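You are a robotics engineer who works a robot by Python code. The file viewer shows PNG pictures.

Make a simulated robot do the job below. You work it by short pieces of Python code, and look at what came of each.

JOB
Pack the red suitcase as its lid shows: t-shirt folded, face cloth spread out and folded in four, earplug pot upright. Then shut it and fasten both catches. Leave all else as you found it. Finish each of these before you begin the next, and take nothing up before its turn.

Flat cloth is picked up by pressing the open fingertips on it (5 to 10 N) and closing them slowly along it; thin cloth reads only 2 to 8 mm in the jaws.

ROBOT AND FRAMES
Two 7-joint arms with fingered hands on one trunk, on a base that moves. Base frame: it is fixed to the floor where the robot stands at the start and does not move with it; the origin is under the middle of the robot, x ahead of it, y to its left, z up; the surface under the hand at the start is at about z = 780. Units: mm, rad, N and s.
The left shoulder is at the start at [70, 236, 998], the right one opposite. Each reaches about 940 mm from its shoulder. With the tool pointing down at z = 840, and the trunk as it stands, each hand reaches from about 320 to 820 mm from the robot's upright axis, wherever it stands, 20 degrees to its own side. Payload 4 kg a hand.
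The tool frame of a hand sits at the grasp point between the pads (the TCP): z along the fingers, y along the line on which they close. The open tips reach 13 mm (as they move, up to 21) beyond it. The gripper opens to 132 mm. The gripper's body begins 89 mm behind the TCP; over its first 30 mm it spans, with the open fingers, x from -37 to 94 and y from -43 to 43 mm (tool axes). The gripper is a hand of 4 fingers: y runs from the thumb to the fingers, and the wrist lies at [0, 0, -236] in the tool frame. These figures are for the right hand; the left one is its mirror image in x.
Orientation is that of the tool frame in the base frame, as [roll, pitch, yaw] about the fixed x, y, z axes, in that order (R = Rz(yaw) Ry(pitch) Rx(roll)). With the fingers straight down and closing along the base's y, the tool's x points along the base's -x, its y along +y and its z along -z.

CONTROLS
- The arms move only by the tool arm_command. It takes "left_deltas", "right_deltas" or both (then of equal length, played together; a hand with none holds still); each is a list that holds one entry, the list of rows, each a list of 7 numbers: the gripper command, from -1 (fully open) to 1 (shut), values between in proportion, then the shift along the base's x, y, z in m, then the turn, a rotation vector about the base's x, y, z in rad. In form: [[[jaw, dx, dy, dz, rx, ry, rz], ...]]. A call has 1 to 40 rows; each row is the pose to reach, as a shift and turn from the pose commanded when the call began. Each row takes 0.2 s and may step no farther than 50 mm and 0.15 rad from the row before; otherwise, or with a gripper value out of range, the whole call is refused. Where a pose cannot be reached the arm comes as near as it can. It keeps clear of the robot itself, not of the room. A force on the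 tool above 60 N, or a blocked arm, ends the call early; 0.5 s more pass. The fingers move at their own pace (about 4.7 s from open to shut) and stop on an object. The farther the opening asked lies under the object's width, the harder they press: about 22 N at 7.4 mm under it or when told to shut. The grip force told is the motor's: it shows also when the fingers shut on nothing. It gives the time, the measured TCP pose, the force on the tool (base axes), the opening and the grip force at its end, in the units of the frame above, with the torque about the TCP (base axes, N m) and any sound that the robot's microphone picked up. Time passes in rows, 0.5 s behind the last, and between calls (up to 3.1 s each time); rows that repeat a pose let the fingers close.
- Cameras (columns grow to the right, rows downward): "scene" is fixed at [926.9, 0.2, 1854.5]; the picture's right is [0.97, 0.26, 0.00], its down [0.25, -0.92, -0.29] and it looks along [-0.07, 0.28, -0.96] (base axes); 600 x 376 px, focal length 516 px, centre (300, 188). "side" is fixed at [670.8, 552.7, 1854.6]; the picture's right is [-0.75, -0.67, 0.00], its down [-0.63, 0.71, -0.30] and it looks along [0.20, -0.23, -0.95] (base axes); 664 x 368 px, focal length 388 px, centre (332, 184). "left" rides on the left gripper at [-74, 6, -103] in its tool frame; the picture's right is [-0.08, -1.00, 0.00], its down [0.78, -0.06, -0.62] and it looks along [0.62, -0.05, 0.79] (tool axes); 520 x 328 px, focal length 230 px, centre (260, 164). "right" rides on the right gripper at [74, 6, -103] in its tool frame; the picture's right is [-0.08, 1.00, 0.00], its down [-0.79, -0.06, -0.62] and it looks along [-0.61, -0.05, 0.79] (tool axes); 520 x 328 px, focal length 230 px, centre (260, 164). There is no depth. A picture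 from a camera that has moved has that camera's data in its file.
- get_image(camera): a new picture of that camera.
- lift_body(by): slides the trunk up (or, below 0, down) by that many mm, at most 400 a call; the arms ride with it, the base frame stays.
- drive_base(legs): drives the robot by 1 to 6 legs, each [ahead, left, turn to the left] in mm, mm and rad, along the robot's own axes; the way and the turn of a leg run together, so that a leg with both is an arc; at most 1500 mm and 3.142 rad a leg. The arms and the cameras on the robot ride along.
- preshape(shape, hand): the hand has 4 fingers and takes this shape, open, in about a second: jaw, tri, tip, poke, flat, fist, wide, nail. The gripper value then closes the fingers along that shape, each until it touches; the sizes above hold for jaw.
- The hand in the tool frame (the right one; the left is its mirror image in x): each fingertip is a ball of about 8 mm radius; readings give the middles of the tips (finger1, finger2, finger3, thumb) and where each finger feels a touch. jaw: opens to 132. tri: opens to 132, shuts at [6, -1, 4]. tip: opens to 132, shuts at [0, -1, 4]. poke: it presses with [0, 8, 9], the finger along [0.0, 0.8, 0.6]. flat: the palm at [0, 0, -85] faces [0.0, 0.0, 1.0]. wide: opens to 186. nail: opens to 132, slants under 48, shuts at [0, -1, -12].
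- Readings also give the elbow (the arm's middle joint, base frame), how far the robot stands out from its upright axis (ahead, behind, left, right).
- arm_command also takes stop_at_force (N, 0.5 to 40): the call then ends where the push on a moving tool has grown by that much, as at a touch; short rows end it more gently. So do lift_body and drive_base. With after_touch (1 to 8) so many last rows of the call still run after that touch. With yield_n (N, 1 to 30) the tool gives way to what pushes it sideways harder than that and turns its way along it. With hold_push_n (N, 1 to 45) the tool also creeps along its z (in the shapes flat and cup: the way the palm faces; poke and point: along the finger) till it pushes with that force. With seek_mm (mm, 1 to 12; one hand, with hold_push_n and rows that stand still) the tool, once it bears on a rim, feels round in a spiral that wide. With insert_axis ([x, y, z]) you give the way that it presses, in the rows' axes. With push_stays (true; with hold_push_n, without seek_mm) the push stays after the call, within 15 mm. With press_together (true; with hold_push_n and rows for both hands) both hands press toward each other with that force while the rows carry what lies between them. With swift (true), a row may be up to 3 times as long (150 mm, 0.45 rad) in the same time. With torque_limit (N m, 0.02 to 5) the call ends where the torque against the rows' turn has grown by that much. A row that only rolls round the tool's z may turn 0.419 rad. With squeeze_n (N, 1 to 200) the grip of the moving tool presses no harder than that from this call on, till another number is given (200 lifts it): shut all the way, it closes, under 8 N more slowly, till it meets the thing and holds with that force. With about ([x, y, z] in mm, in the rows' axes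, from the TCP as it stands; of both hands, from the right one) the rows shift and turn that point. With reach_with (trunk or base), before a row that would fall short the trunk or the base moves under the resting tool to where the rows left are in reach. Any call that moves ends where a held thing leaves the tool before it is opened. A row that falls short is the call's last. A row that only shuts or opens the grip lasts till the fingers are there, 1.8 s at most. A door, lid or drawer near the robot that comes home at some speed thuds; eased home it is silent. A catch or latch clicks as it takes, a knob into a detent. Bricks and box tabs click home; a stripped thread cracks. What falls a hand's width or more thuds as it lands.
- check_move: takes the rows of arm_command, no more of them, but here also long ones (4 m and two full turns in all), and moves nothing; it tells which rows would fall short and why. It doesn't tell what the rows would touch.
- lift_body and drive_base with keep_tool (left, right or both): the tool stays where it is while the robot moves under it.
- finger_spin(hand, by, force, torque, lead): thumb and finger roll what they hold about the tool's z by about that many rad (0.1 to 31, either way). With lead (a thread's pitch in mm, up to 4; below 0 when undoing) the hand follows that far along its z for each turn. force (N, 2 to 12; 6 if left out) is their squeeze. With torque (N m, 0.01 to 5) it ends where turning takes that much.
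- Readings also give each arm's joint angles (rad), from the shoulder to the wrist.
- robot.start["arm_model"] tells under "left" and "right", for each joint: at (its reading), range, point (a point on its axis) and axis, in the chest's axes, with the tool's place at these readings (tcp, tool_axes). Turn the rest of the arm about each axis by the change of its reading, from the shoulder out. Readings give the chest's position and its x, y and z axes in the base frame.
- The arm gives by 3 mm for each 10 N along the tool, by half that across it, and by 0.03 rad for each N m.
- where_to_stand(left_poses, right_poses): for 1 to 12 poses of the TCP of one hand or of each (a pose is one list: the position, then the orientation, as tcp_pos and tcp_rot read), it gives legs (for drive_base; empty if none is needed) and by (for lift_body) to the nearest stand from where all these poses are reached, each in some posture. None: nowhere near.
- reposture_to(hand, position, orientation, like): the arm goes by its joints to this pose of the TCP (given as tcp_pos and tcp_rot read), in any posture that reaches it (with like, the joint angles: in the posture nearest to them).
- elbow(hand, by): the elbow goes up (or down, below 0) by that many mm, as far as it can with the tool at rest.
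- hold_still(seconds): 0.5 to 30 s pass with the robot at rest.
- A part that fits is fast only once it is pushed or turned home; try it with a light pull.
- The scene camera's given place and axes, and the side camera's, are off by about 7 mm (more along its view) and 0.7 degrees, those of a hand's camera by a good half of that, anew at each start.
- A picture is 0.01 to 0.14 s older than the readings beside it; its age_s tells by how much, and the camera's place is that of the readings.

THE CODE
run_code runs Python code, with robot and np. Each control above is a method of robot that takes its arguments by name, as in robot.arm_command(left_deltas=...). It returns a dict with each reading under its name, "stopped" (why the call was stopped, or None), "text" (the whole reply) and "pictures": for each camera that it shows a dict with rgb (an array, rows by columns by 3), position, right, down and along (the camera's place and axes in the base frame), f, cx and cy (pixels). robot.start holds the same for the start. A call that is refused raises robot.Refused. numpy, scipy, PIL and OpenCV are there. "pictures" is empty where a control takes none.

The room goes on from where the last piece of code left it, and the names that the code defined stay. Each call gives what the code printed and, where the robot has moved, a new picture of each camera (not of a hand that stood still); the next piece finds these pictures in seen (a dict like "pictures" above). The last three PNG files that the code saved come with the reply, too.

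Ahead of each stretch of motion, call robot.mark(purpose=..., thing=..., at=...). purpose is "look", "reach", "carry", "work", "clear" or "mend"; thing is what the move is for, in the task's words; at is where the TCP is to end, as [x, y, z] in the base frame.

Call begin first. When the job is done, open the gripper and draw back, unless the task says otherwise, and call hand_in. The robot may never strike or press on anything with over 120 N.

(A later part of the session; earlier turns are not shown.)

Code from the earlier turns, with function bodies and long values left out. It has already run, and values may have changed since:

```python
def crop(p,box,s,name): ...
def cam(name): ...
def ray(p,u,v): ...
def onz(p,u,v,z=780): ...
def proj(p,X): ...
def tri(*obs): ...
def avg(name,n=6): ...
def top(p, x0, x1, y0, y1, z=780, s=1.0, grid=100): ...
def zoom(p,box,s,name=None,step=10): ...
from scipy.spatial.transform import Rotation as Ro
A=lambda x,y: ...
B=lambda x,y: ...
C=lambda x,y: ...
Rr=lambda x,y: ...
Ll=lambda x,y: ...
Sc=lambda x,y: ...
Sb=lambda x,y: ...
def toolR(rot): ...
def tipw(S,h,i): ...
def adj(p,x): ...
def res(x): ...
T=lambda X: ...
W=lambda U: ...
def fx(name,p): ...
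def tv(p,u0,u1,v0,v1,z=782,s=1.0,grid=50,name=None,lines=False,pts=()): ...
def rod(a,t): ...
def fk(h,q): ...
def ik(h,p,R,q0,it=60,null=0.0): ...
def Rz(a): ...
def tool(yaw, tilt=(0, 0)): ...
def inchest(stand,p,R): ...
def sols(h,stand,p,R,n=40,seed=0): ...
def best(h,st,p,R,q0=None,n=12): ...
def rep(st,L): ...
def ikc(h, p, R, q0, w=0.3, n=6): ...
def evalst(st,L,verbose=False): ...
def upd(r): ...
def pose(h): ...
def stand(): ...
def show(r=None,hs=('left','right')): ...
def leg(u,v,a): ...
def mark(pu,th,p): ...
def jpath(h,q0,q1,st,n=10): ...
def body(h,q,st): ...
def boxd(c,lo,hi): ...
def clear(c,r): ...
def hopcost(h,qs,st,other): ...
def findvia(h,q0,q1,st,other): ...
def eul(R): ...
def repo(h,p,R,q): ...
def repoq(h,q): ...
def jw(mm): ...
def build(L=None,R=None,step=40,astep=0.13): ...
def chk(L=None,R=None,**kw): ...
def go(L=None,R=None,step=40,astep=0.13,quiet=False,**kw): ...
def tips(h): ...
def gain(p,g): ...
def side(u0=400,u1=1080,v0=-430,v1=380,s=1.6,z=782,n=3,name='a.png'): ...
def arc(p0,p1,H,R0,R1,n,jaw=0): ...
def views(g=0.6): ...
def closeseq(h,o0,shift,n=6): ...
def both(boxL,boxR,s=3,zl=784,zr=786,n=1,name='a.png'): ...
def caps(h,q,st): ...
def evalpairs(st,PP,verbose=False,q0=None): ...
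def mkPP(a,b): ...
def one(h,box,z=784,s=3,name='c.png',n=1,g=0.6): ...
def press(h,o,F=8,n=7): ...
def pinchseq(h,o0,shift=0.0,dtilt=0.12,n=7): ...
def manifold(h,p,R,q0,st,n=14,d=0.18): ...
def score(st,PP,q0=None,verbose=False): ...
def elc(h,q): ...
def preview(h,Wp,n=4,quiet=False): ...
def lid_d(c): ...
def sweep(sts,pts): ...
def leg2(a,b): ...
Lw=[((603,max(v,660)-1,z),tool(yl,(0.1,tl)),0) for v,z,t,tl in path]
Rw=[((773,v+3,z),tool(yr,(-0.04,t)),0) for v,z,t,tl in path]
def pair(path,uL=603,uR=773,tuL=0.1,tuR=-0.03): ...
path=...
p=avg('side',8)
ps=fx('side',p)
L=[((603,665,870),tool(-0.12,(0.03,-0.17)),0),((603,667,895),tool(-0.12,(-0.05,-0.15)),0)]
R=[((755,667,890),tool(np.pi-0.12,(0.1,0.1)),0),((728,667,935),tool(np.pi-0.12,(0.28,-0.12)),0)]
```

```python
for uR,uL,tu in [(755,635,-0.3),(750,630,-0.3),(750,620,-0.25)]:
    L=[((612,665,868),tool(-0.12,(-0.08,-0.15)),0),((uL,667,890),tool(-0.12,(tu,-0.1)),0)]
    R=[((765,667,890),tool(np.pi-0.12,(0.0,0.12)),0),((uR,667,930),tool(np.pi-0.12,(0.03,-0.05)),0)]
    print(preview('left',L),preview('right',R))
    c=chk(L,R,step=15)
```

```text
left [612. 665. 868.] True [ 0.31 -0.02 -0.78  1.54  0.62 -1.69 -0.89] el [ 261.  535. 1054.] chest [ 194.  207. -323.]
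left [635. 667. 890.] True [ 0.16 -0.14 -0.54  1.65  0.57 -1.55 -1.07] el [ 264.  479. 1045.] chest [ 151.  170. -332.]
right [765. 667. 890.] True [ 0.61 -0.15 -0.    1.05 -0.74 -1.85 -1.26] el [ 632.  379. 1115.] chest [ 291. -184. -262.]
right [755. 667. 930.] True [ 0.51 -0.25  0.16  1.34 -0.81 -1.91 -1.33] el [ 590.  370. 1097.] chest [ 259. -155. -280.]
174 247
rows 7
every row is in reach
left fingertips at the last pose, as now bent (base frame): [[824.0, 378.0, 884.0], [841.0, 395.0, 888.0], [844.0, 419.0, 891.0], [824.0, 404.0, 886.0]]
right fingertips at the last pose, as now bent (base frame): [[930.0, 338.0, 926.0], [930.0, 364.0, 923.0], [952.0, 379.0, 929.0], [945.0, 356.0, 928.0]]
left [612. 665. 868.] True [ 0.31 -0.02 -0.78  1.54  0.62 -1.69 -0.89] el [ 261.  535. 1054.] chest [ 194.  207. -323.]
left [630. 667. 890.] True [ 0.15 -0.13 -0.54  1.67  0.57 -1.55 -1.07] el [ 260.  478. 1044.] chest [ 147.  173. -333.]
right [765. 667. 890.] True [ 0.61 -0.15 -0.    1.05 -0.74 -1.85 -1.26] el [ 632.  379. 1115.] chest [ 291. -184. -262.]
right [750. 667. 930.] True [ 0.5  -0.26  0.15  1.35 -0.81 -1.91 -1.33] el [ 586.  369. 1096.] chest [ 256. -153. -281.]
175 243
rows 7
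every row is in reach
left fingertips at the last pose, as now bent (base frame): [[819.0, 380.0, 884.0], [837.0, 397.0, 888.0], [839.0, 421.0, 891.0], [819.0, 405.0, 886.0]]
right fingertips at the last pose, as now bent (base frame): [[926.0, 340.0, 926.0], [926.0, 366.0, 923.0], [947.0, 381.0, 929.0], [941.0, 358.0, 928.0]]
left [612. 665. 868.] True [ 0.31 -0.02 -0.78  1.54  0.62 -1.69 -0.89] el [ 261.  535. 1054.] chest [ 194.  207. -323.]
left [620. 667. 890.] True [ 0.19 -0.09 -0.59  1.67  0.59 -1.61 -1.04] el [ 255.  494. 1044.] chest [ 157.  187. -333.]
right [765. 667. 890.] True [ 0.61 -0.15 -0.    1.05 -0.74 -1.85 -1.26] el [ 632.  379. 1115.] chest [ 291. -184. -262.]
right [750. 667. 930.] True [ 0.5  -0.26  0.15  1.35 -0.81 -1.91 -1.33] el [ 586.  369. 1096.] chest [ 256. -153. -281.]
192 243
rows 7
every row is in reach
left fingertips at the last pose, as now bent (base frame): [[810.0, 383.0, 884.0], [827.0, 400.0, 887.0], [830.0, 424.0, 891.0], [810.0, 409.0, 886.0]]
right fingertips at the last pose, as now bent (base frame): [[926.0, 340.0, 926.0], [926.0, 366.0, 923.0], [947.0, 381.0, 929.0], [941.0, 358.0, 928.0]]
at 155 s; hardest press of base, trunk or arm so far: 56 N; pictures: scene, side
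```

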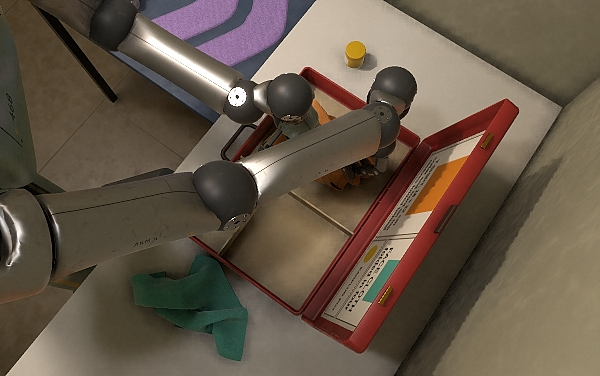

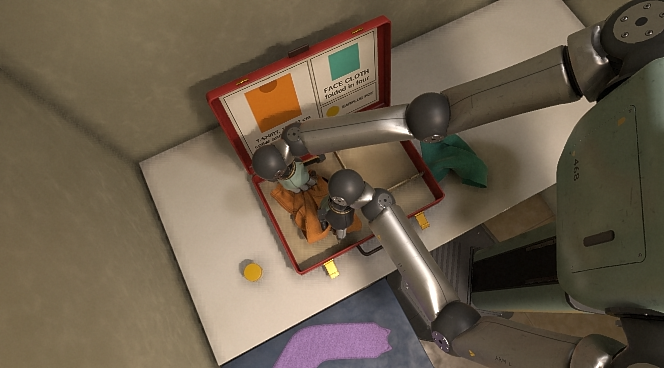

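```python
mark('mend','t-shirt',(688,667,910))
L=[((610,665,868),tool(-0.12,(-0.08,-0.15)),0),((622,667,890),tool(-0.12,(-0.25,-0.1)),0)]
R=[((765,667,890),tool(np.pi-0.12,(0.0,0.12)),0),((752,667,930),tool(np.pi-0.12,(0.03,-0.05)),0)]
r=go(L,R,step=15)
def looks():
    views()
    p=avg('side',4); zoom(gain(p,0.7),(245,140,385,270),8,'side.png',10)
    p=avg('scene',4); zoom(gain(p,0.6),(255,70,425,220),7,'scene.png',10)
looks()
```

```text
| left joints allow a turn about the tool's z of: [2.443, -1.571]
 | right joints allow a turn about the tool's z of: [5.76, -0.873]
 | hardest press of base, trunk or arm so far: 56 N
 | stops so far: 1
t 157.4 stand [ 310.08  256.05    0.93 1377.1 ]
left [622.1 666.8 889.4] z [ 0.25  0.1  -0.96] y [ 0.96 -0.13  0.23] F [-1.1 -3.2  1.7] open 0.3 grip 12.5 el [ 252.  498. 1043.] q [ 0.18 -0.07 -0.61  1.68  0.59 -1.61 -1.01]
right [752.6 666.6 930.4] z [-0.03  0.04 -1.  ] y [-0.99  0.12  0.04] F [ 0.5 -0.9 -1.9] open 0.0 grip 12.3 el [ 602.  341. 1081.] q [ 0.45 -0.14 -0.14  1.44 -0.08 -1.88 -1.83]
at 159 s; hardest press of base, trunk or arm so far: 56 N; pictures: scene, right, left, side, b.png, side.png, scene.png
```

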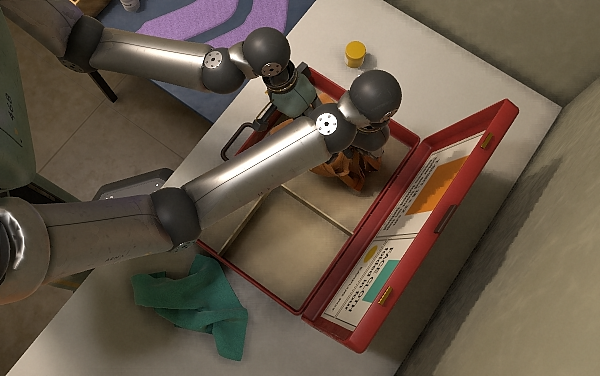

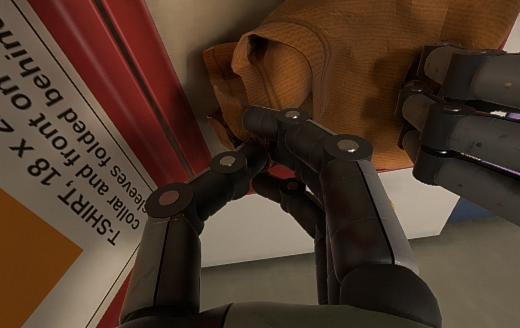

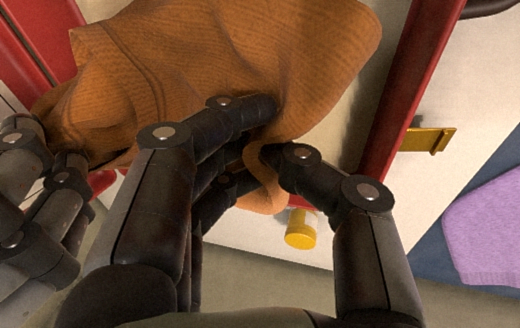

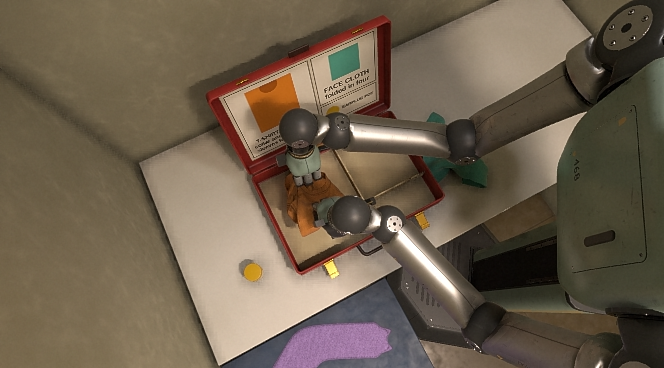

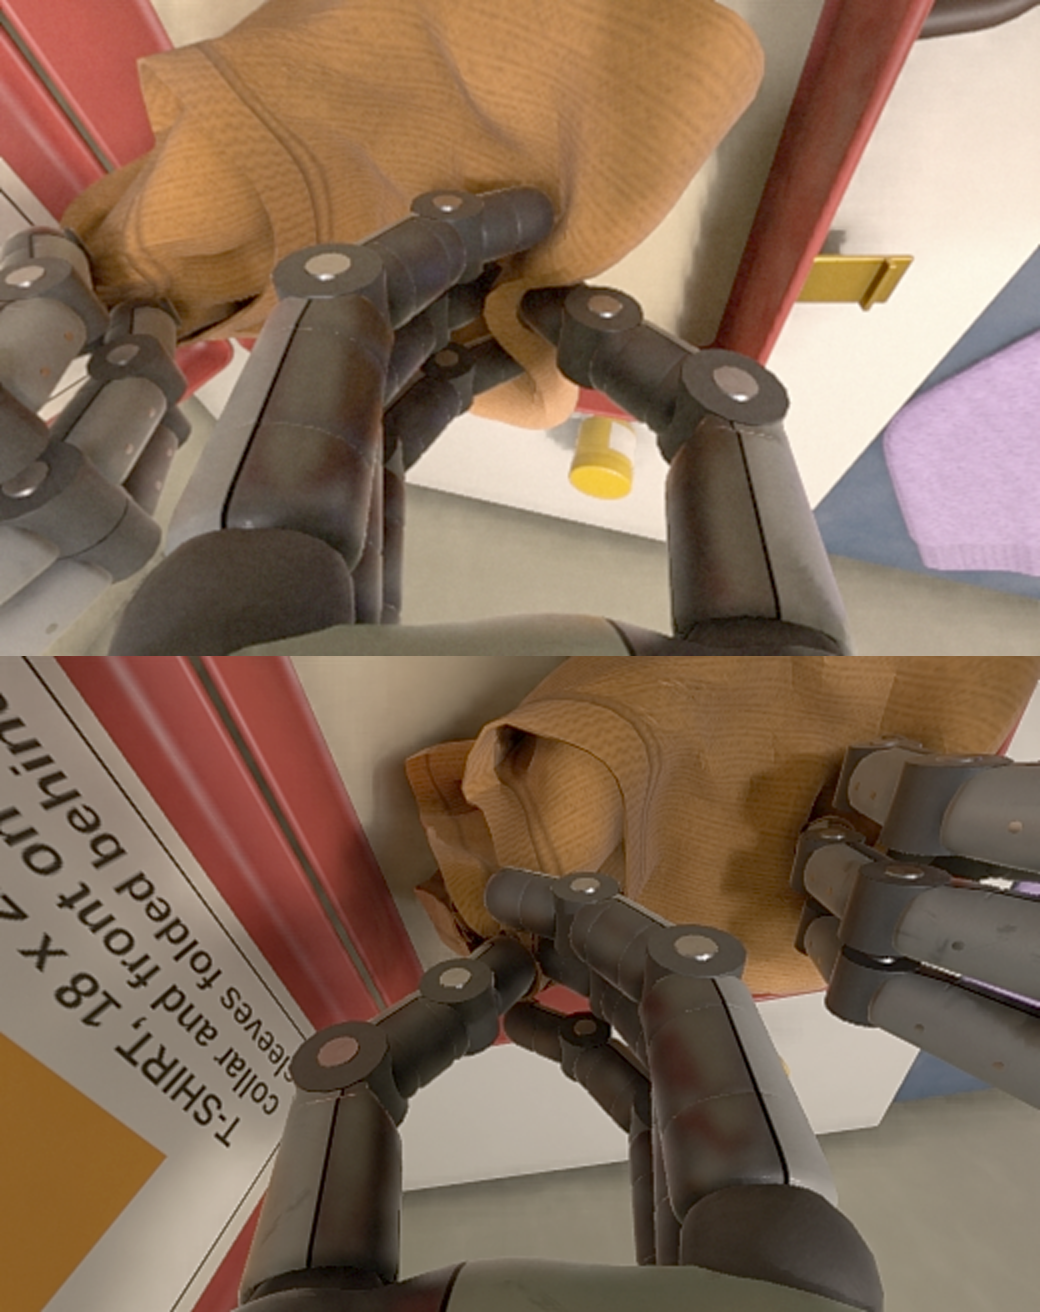

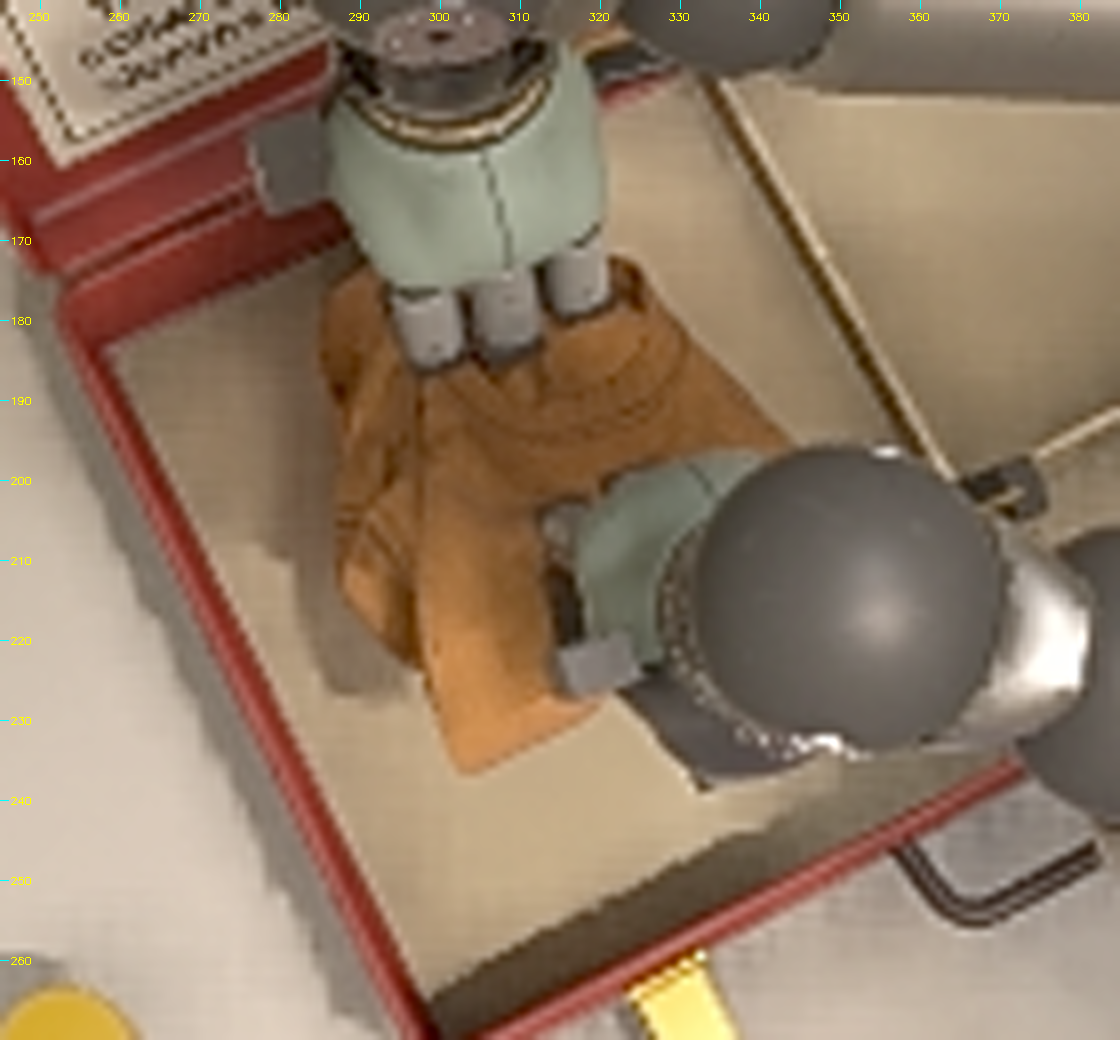

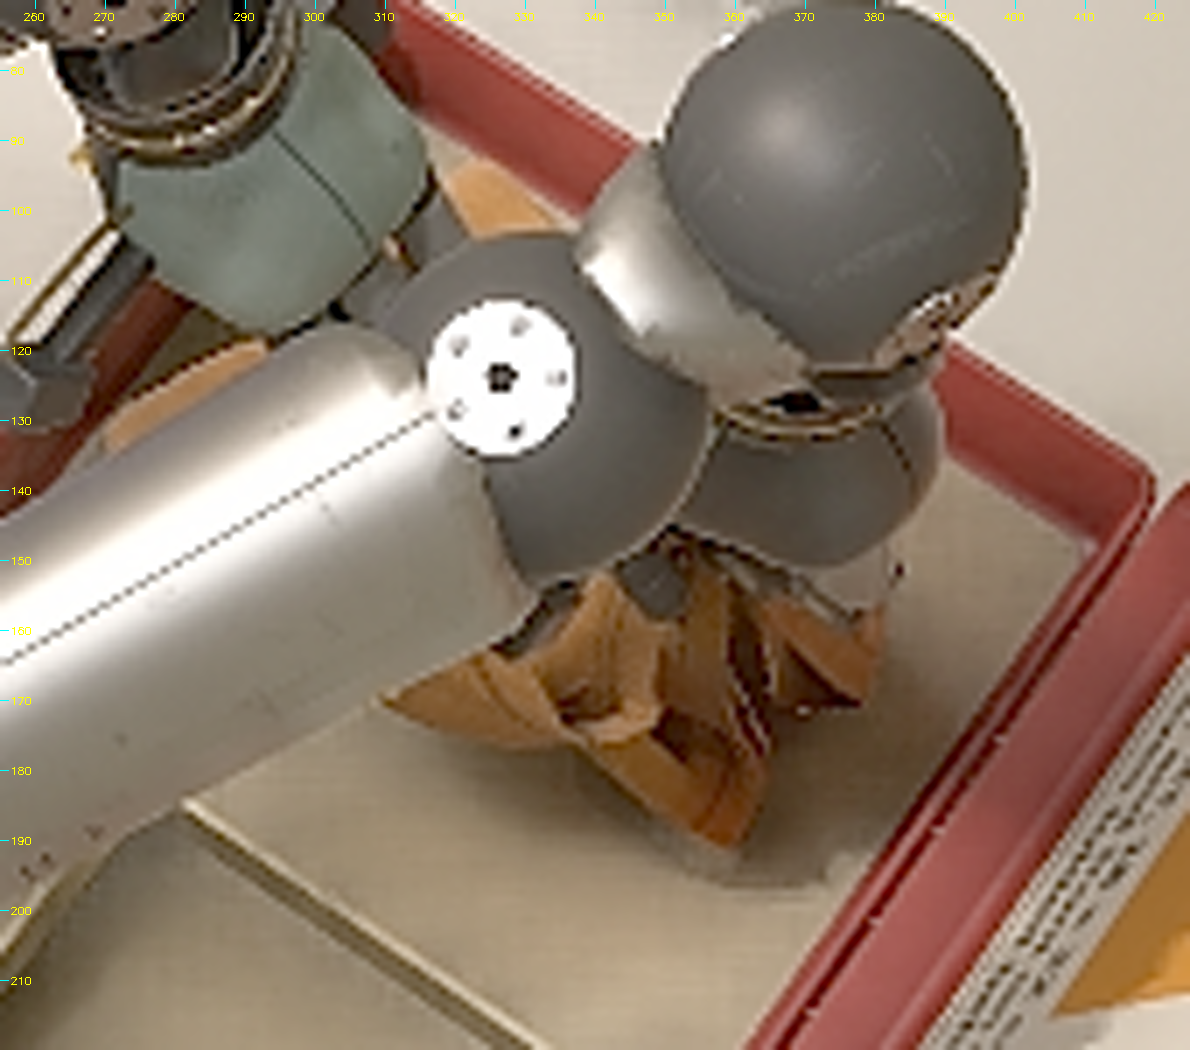

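```python
pr=avg('right',4);pl=avg('left',4);psc=fx('scene',avg('scene',4));psd=fx('side',avg('side',4))
def t3(*o):
    X,e=tri(*o);return T(X).round(),e
print('R hem corner',t3((psc,360,191),(pr,203,52)))
print('L hem corner',t3((psc,378,170),(pr,207,116)),t3((psc,378,170),(psd,286,180)))
print('collar R end',t3((psc,335,172),(pr,248,35),(pl,70,30),(psd,324,173)))
print('fold R corner',t3((psc,270,133),(pl,382,30)))
print('fold L corner',t3((psc,322,93),(psd,303,237),(pl,270,214)))
print('collar front low',t3((pr,330,55),(pl,165,100),(psd,316,195)))
zoom(gain(pr,0.55),(170,0,450,200),4,'b.png',20);zoom(gain(pl,0.7),(0,0,300,220),4,'c.png',20)
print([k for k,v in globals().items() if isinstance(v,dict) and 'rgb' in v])
```

```text
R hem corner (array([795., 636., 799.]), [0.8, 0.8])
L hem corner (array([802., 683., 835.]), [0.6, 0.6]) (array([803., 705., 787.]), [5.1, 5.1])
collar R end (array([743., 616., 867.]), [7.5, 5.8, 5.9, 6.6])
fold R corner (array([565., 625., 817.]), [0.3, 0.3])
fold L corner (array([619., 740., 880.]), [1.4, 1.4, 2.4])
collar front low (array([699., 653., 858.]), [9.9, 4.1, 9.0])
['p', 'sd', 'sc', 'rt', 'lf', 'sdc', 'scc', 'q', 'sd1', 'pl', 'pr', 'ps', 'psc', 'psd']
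at 159 s; hardest press of base, trunk or arm so far: 56 N; pictures: b.png, c.png
```

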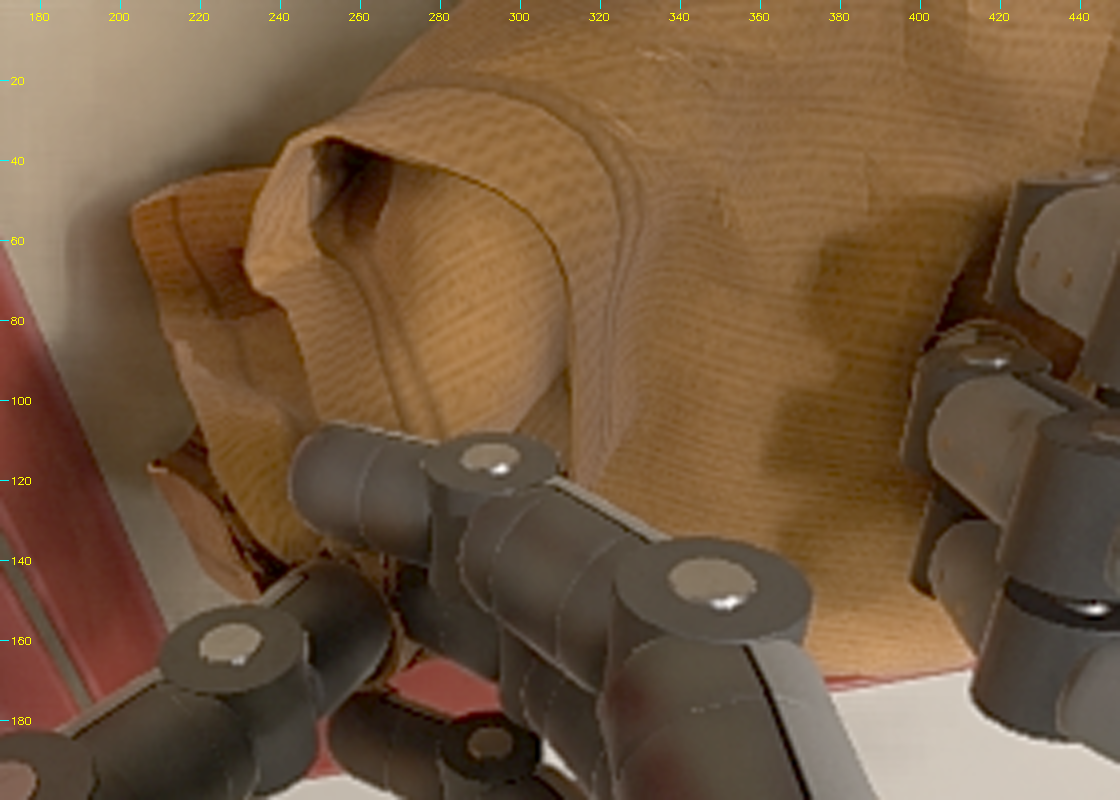

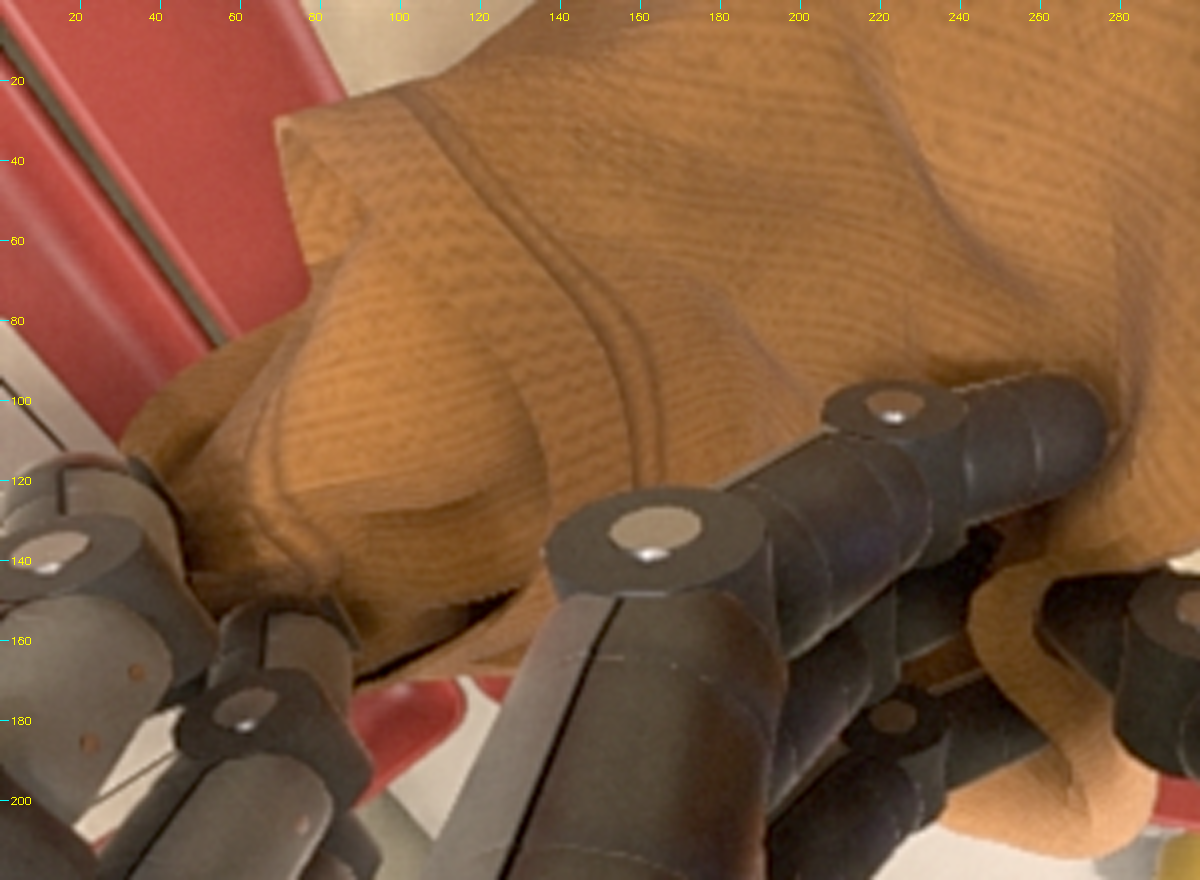

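```python
def pr2(path):
    L=[((ul,vl,zl),tool(-0.12,tl),0) for (ur,vr,zr,tr),(ul,vl,zl,tl) in path]
    R=[((ur,vr,zr),tool(np.pi-0.12,tr),0) for (ur,vr,zr,tr),(ul,vl,zl,tl) in path]
    return L,R
path=[((785,672,908,(-0.03,-0.02)),(645,667,870,(-0.18,-0.15))),
      ((760,675,868,(-0.03,0.05)),(613,667,858,(-0.1,-0.15))),
      ((735,677,836,(-0.03,0.05)),(582,667,856,(-0.08,-0.15))),
      ((712,677,812,(0.0,0.03)),(555,667,856,(-0.08,-0.15)))]
L,R=pr2(path)
print(preview('left',L),preview('right',R))
c=chk(L,R,step=12)
if 'every row' in c['text']:
    mark('carry','t-shirt',(688,667,830))
    r=go(L[:2],R[:2],step=12);looks()
```

```text
left [645. 667. 870.] True [ 0.28 -0.1  -0.69  1.5   0.6  -1.57 -0.95] el [ 278.  513. 1055.] chest [ 186.  180. -322.]
left [613. 667. 858.] True [ 0.28 -0.03 -0.75  1.53  0.62 -1.64 -0.92] el [ 260.  526. 1052.] chest [ 186.  202. -326.]
left [582. 667. 856.] True [ 0.24  0.04 -0.76  1.61  0.63 -1.68 -0.92] el [ 233.  530. 1046.] chest [ 173.  226. -331.]
left [555. 667. 856.] True [ 0.19  0.1  -0.76  1.7   0.64 -1.69 -0.93] el [ 207.  530. 1041.] chest [ 157.  247. -336.]
right [785. 672. 908.] True [ 0.5  -0.09 -0.16  1.3  -0.09 -1.78 -1.82] el [ 627.  345. 1090.] chest [ 261. -200. -287.]
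right [760. 675. 868.] True [ 0.52 -0.1  -0.25  1.16 -0.07 -1.73 -1.77] el [ 625.  351. 1093.] chest [ 264. -195. -284.]
right [735. 677. 836.] True [ 0.49 -0.11 -0.3   1.11 -0.05 -1.65 -1.73] el [ 614.  347. 1088.] chest [ 256. -188. -289.]
right [712. 677. 812.] True [ 0.45 -0.14 -0.29  1.09 -0.05 -1.59 -1.73] el [ 601.  343. 1082.] chest [ 245. -181. -295.]
194 245
rows 15
every row is in reach
left fingertips at the last pose, as now bent (base frame): [[747.0, 408.0, 849.0], [766.0, 424.0, 851.0], [768.0, 448.0, 857.0], [749.0, 432.0, 854.0]]
right fingertips at the last pose, as now bent (base frame): [[893.0, 363.0, 809.0], [893.0, 389.0, 804.0], [914.0, 404.0, 809.0], [908.0, 381.0, 810.0]]
 | left joints allow a turn about the tool's z of: [3.491, -4.538]
 | right joints allow a turn about the tool's z of: [2.094, -2.443]
 | hardest press of base, trunk or arm so far: 56 N
 | stops so far: 1
t 160.5 stand [ 310.08  256.05    0.93 1377.2 ]
left [612.6 667.2 858.1] z [ 0.11  0.14 -0.98] y [ 0.99 -0.13  0.09] F [-1.6 -2.4  2.3] open 0.3 grip 11.9 el [ 255.  527. 1049.] q [ 0.27 -0.02 -0.75  1.55  0.61 -1.65 -0.91]
right [759.  675.2 867.8] z [ 0.03 -0.04 -1.  ] y [-0.99  0.12 -0.04] F [ 0.7 -0.9 -1.4] open 0.0 grip 12.1 el [ 622.  346. 1089.] q [ 0.5  -0.1  -0.25  1.2  -0.08 -1.73 -1.75]
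at 161 s; hardest press of base, trunk or arm so far: 56 N; pictures: scene, right, left, side, b.png, side.png, scene.png
```

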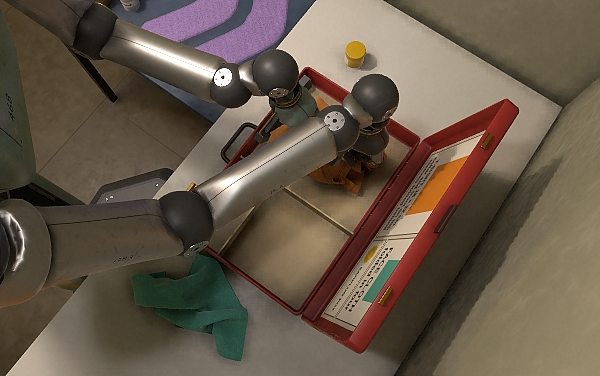

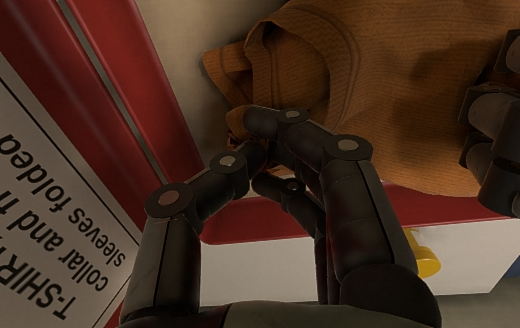

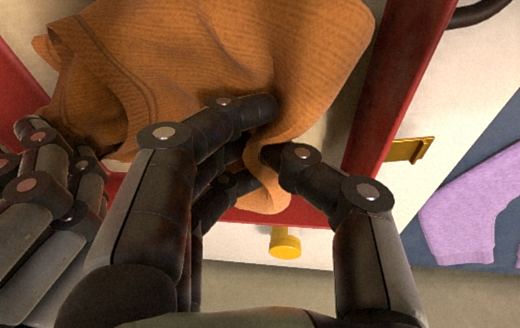

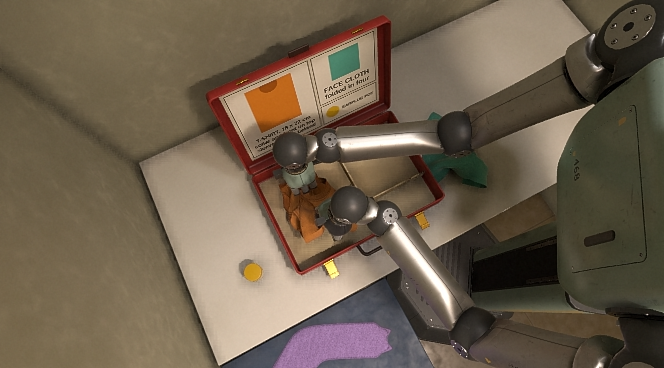

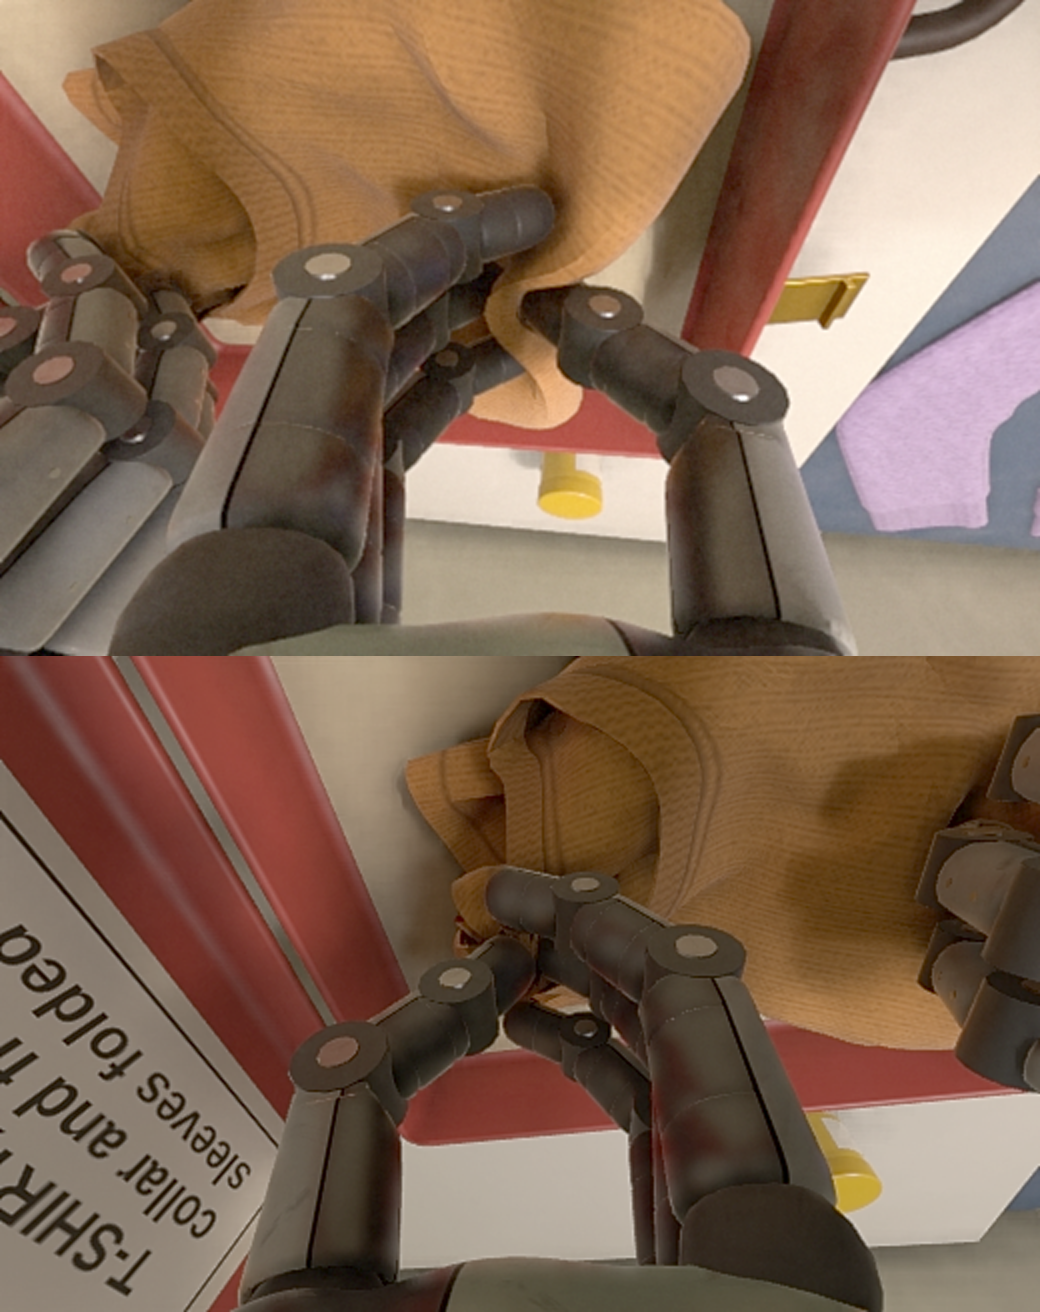

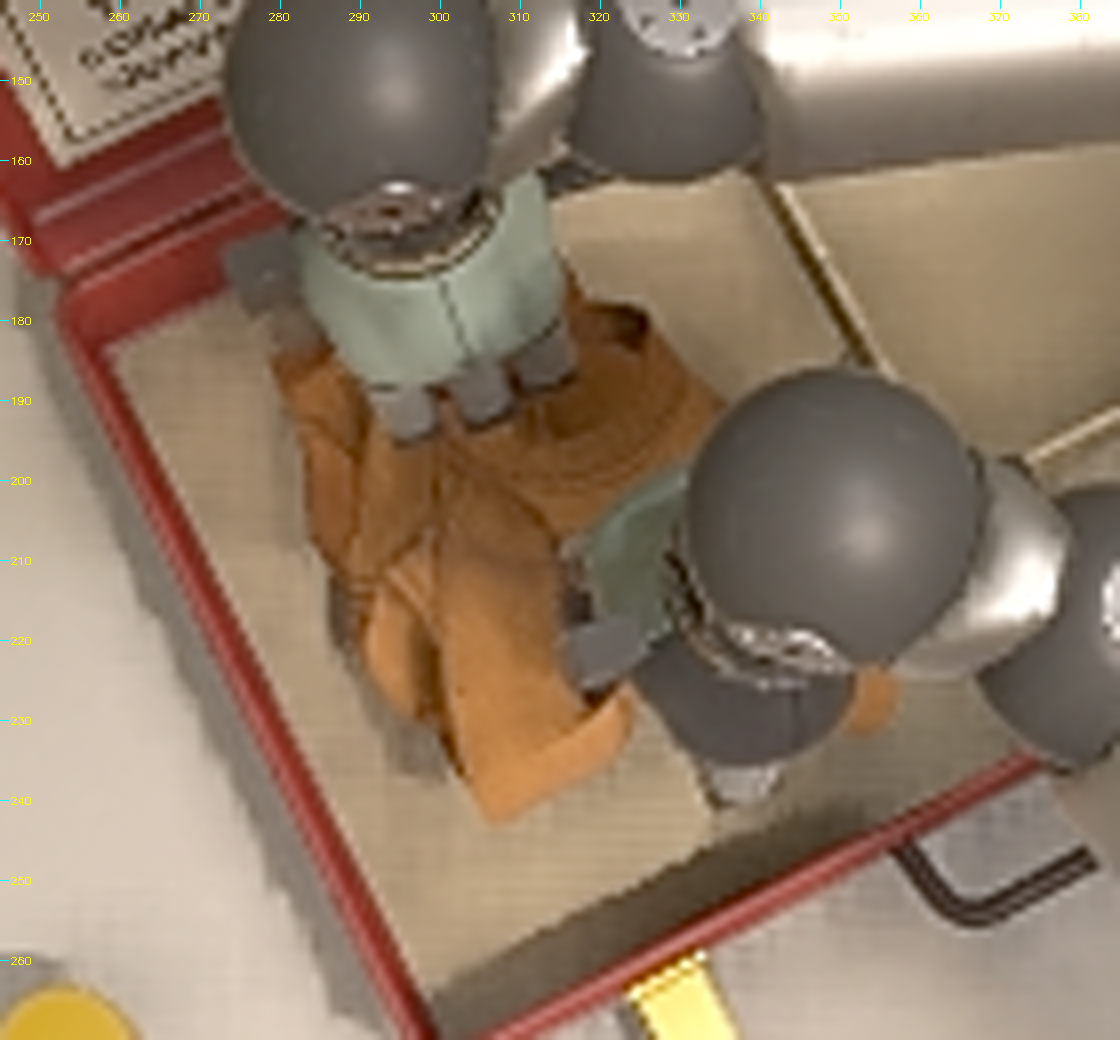

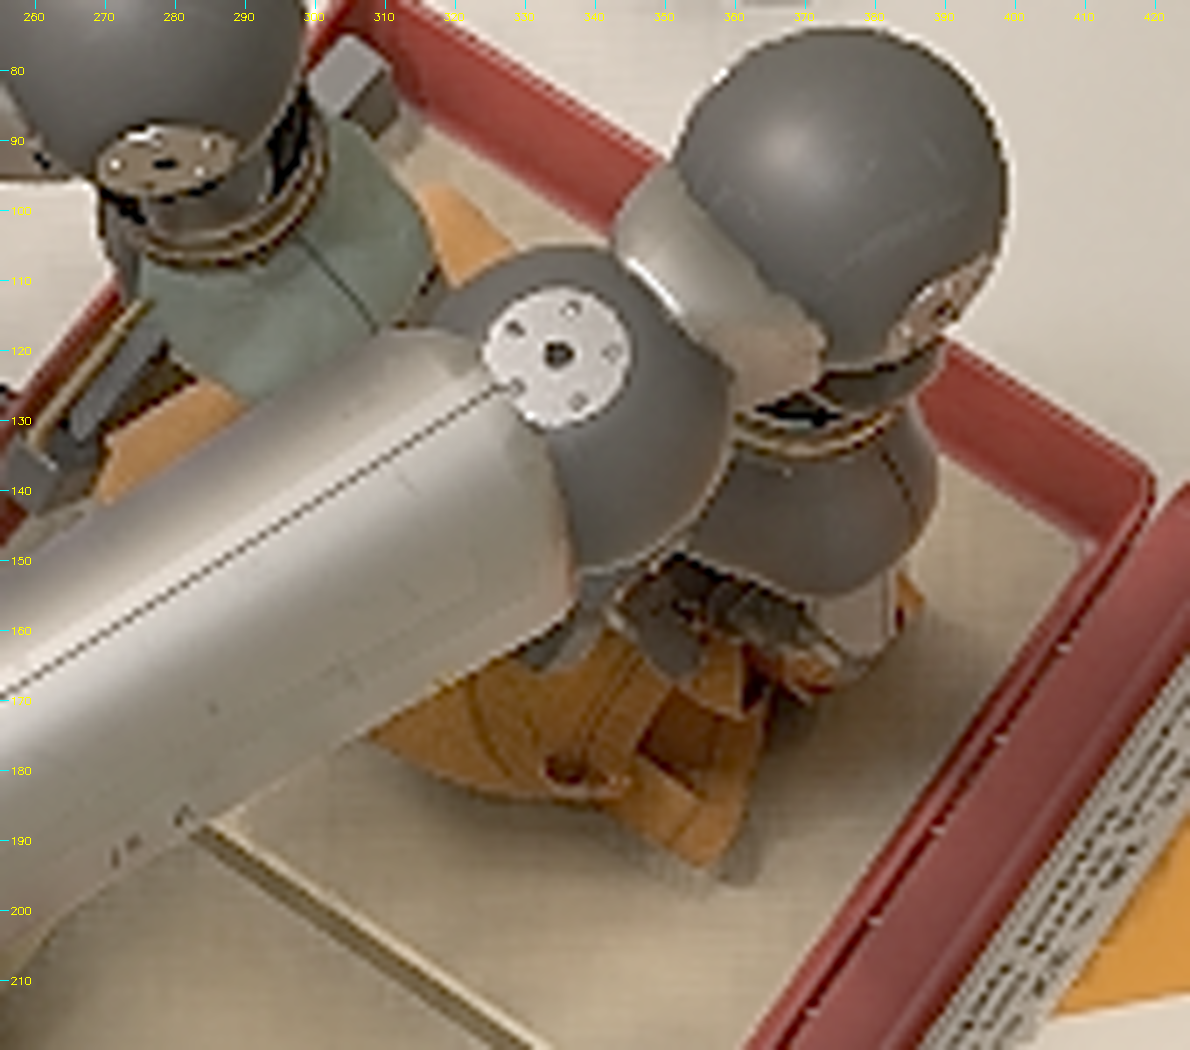

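```python
r=go(L[2:],R[2:],step=10);looks()
```

```text
| left joints allow a turn about the tool's z of: [3.316, -4.363]
 | right joints allow a turn about the tool's z of: [1.396, -3.665]
 | hardest press of base, trunk or arm so far: 56 N
 | stops so far: 1
t 163.3 stand [ 310.08  256.05    0.93 1377.2 ]
left [555.4 667.6 856.6] z [ 0.08  0.15 -0.99] y [ 0.99 -0.13  0.06] F [-0.9 -1.8  2.2] open 0.3 grip 11.8 el [ 204.  534. 1041.] q [ 0.19  0.11 -0.76  1.72  0.62 -1.7  -0.9 ]
right [712.4 676.7 812.1] z [ 0.   -0.03 -1.  ] y [-0.99  0.12 -0.01] F [ 0.4 -0.6 -0.7] open 0.0 grip 11.9 el [ 601.  340. 1080.] q [ 0.44 -0.13 -0.29  1.12 -0.07 -1.6  -1.7 ]
at 163 s; hardest press of base, trunk or arm so far: 56 N; pictures: scene, right, left, side, b.png, side.png, scene.png
```

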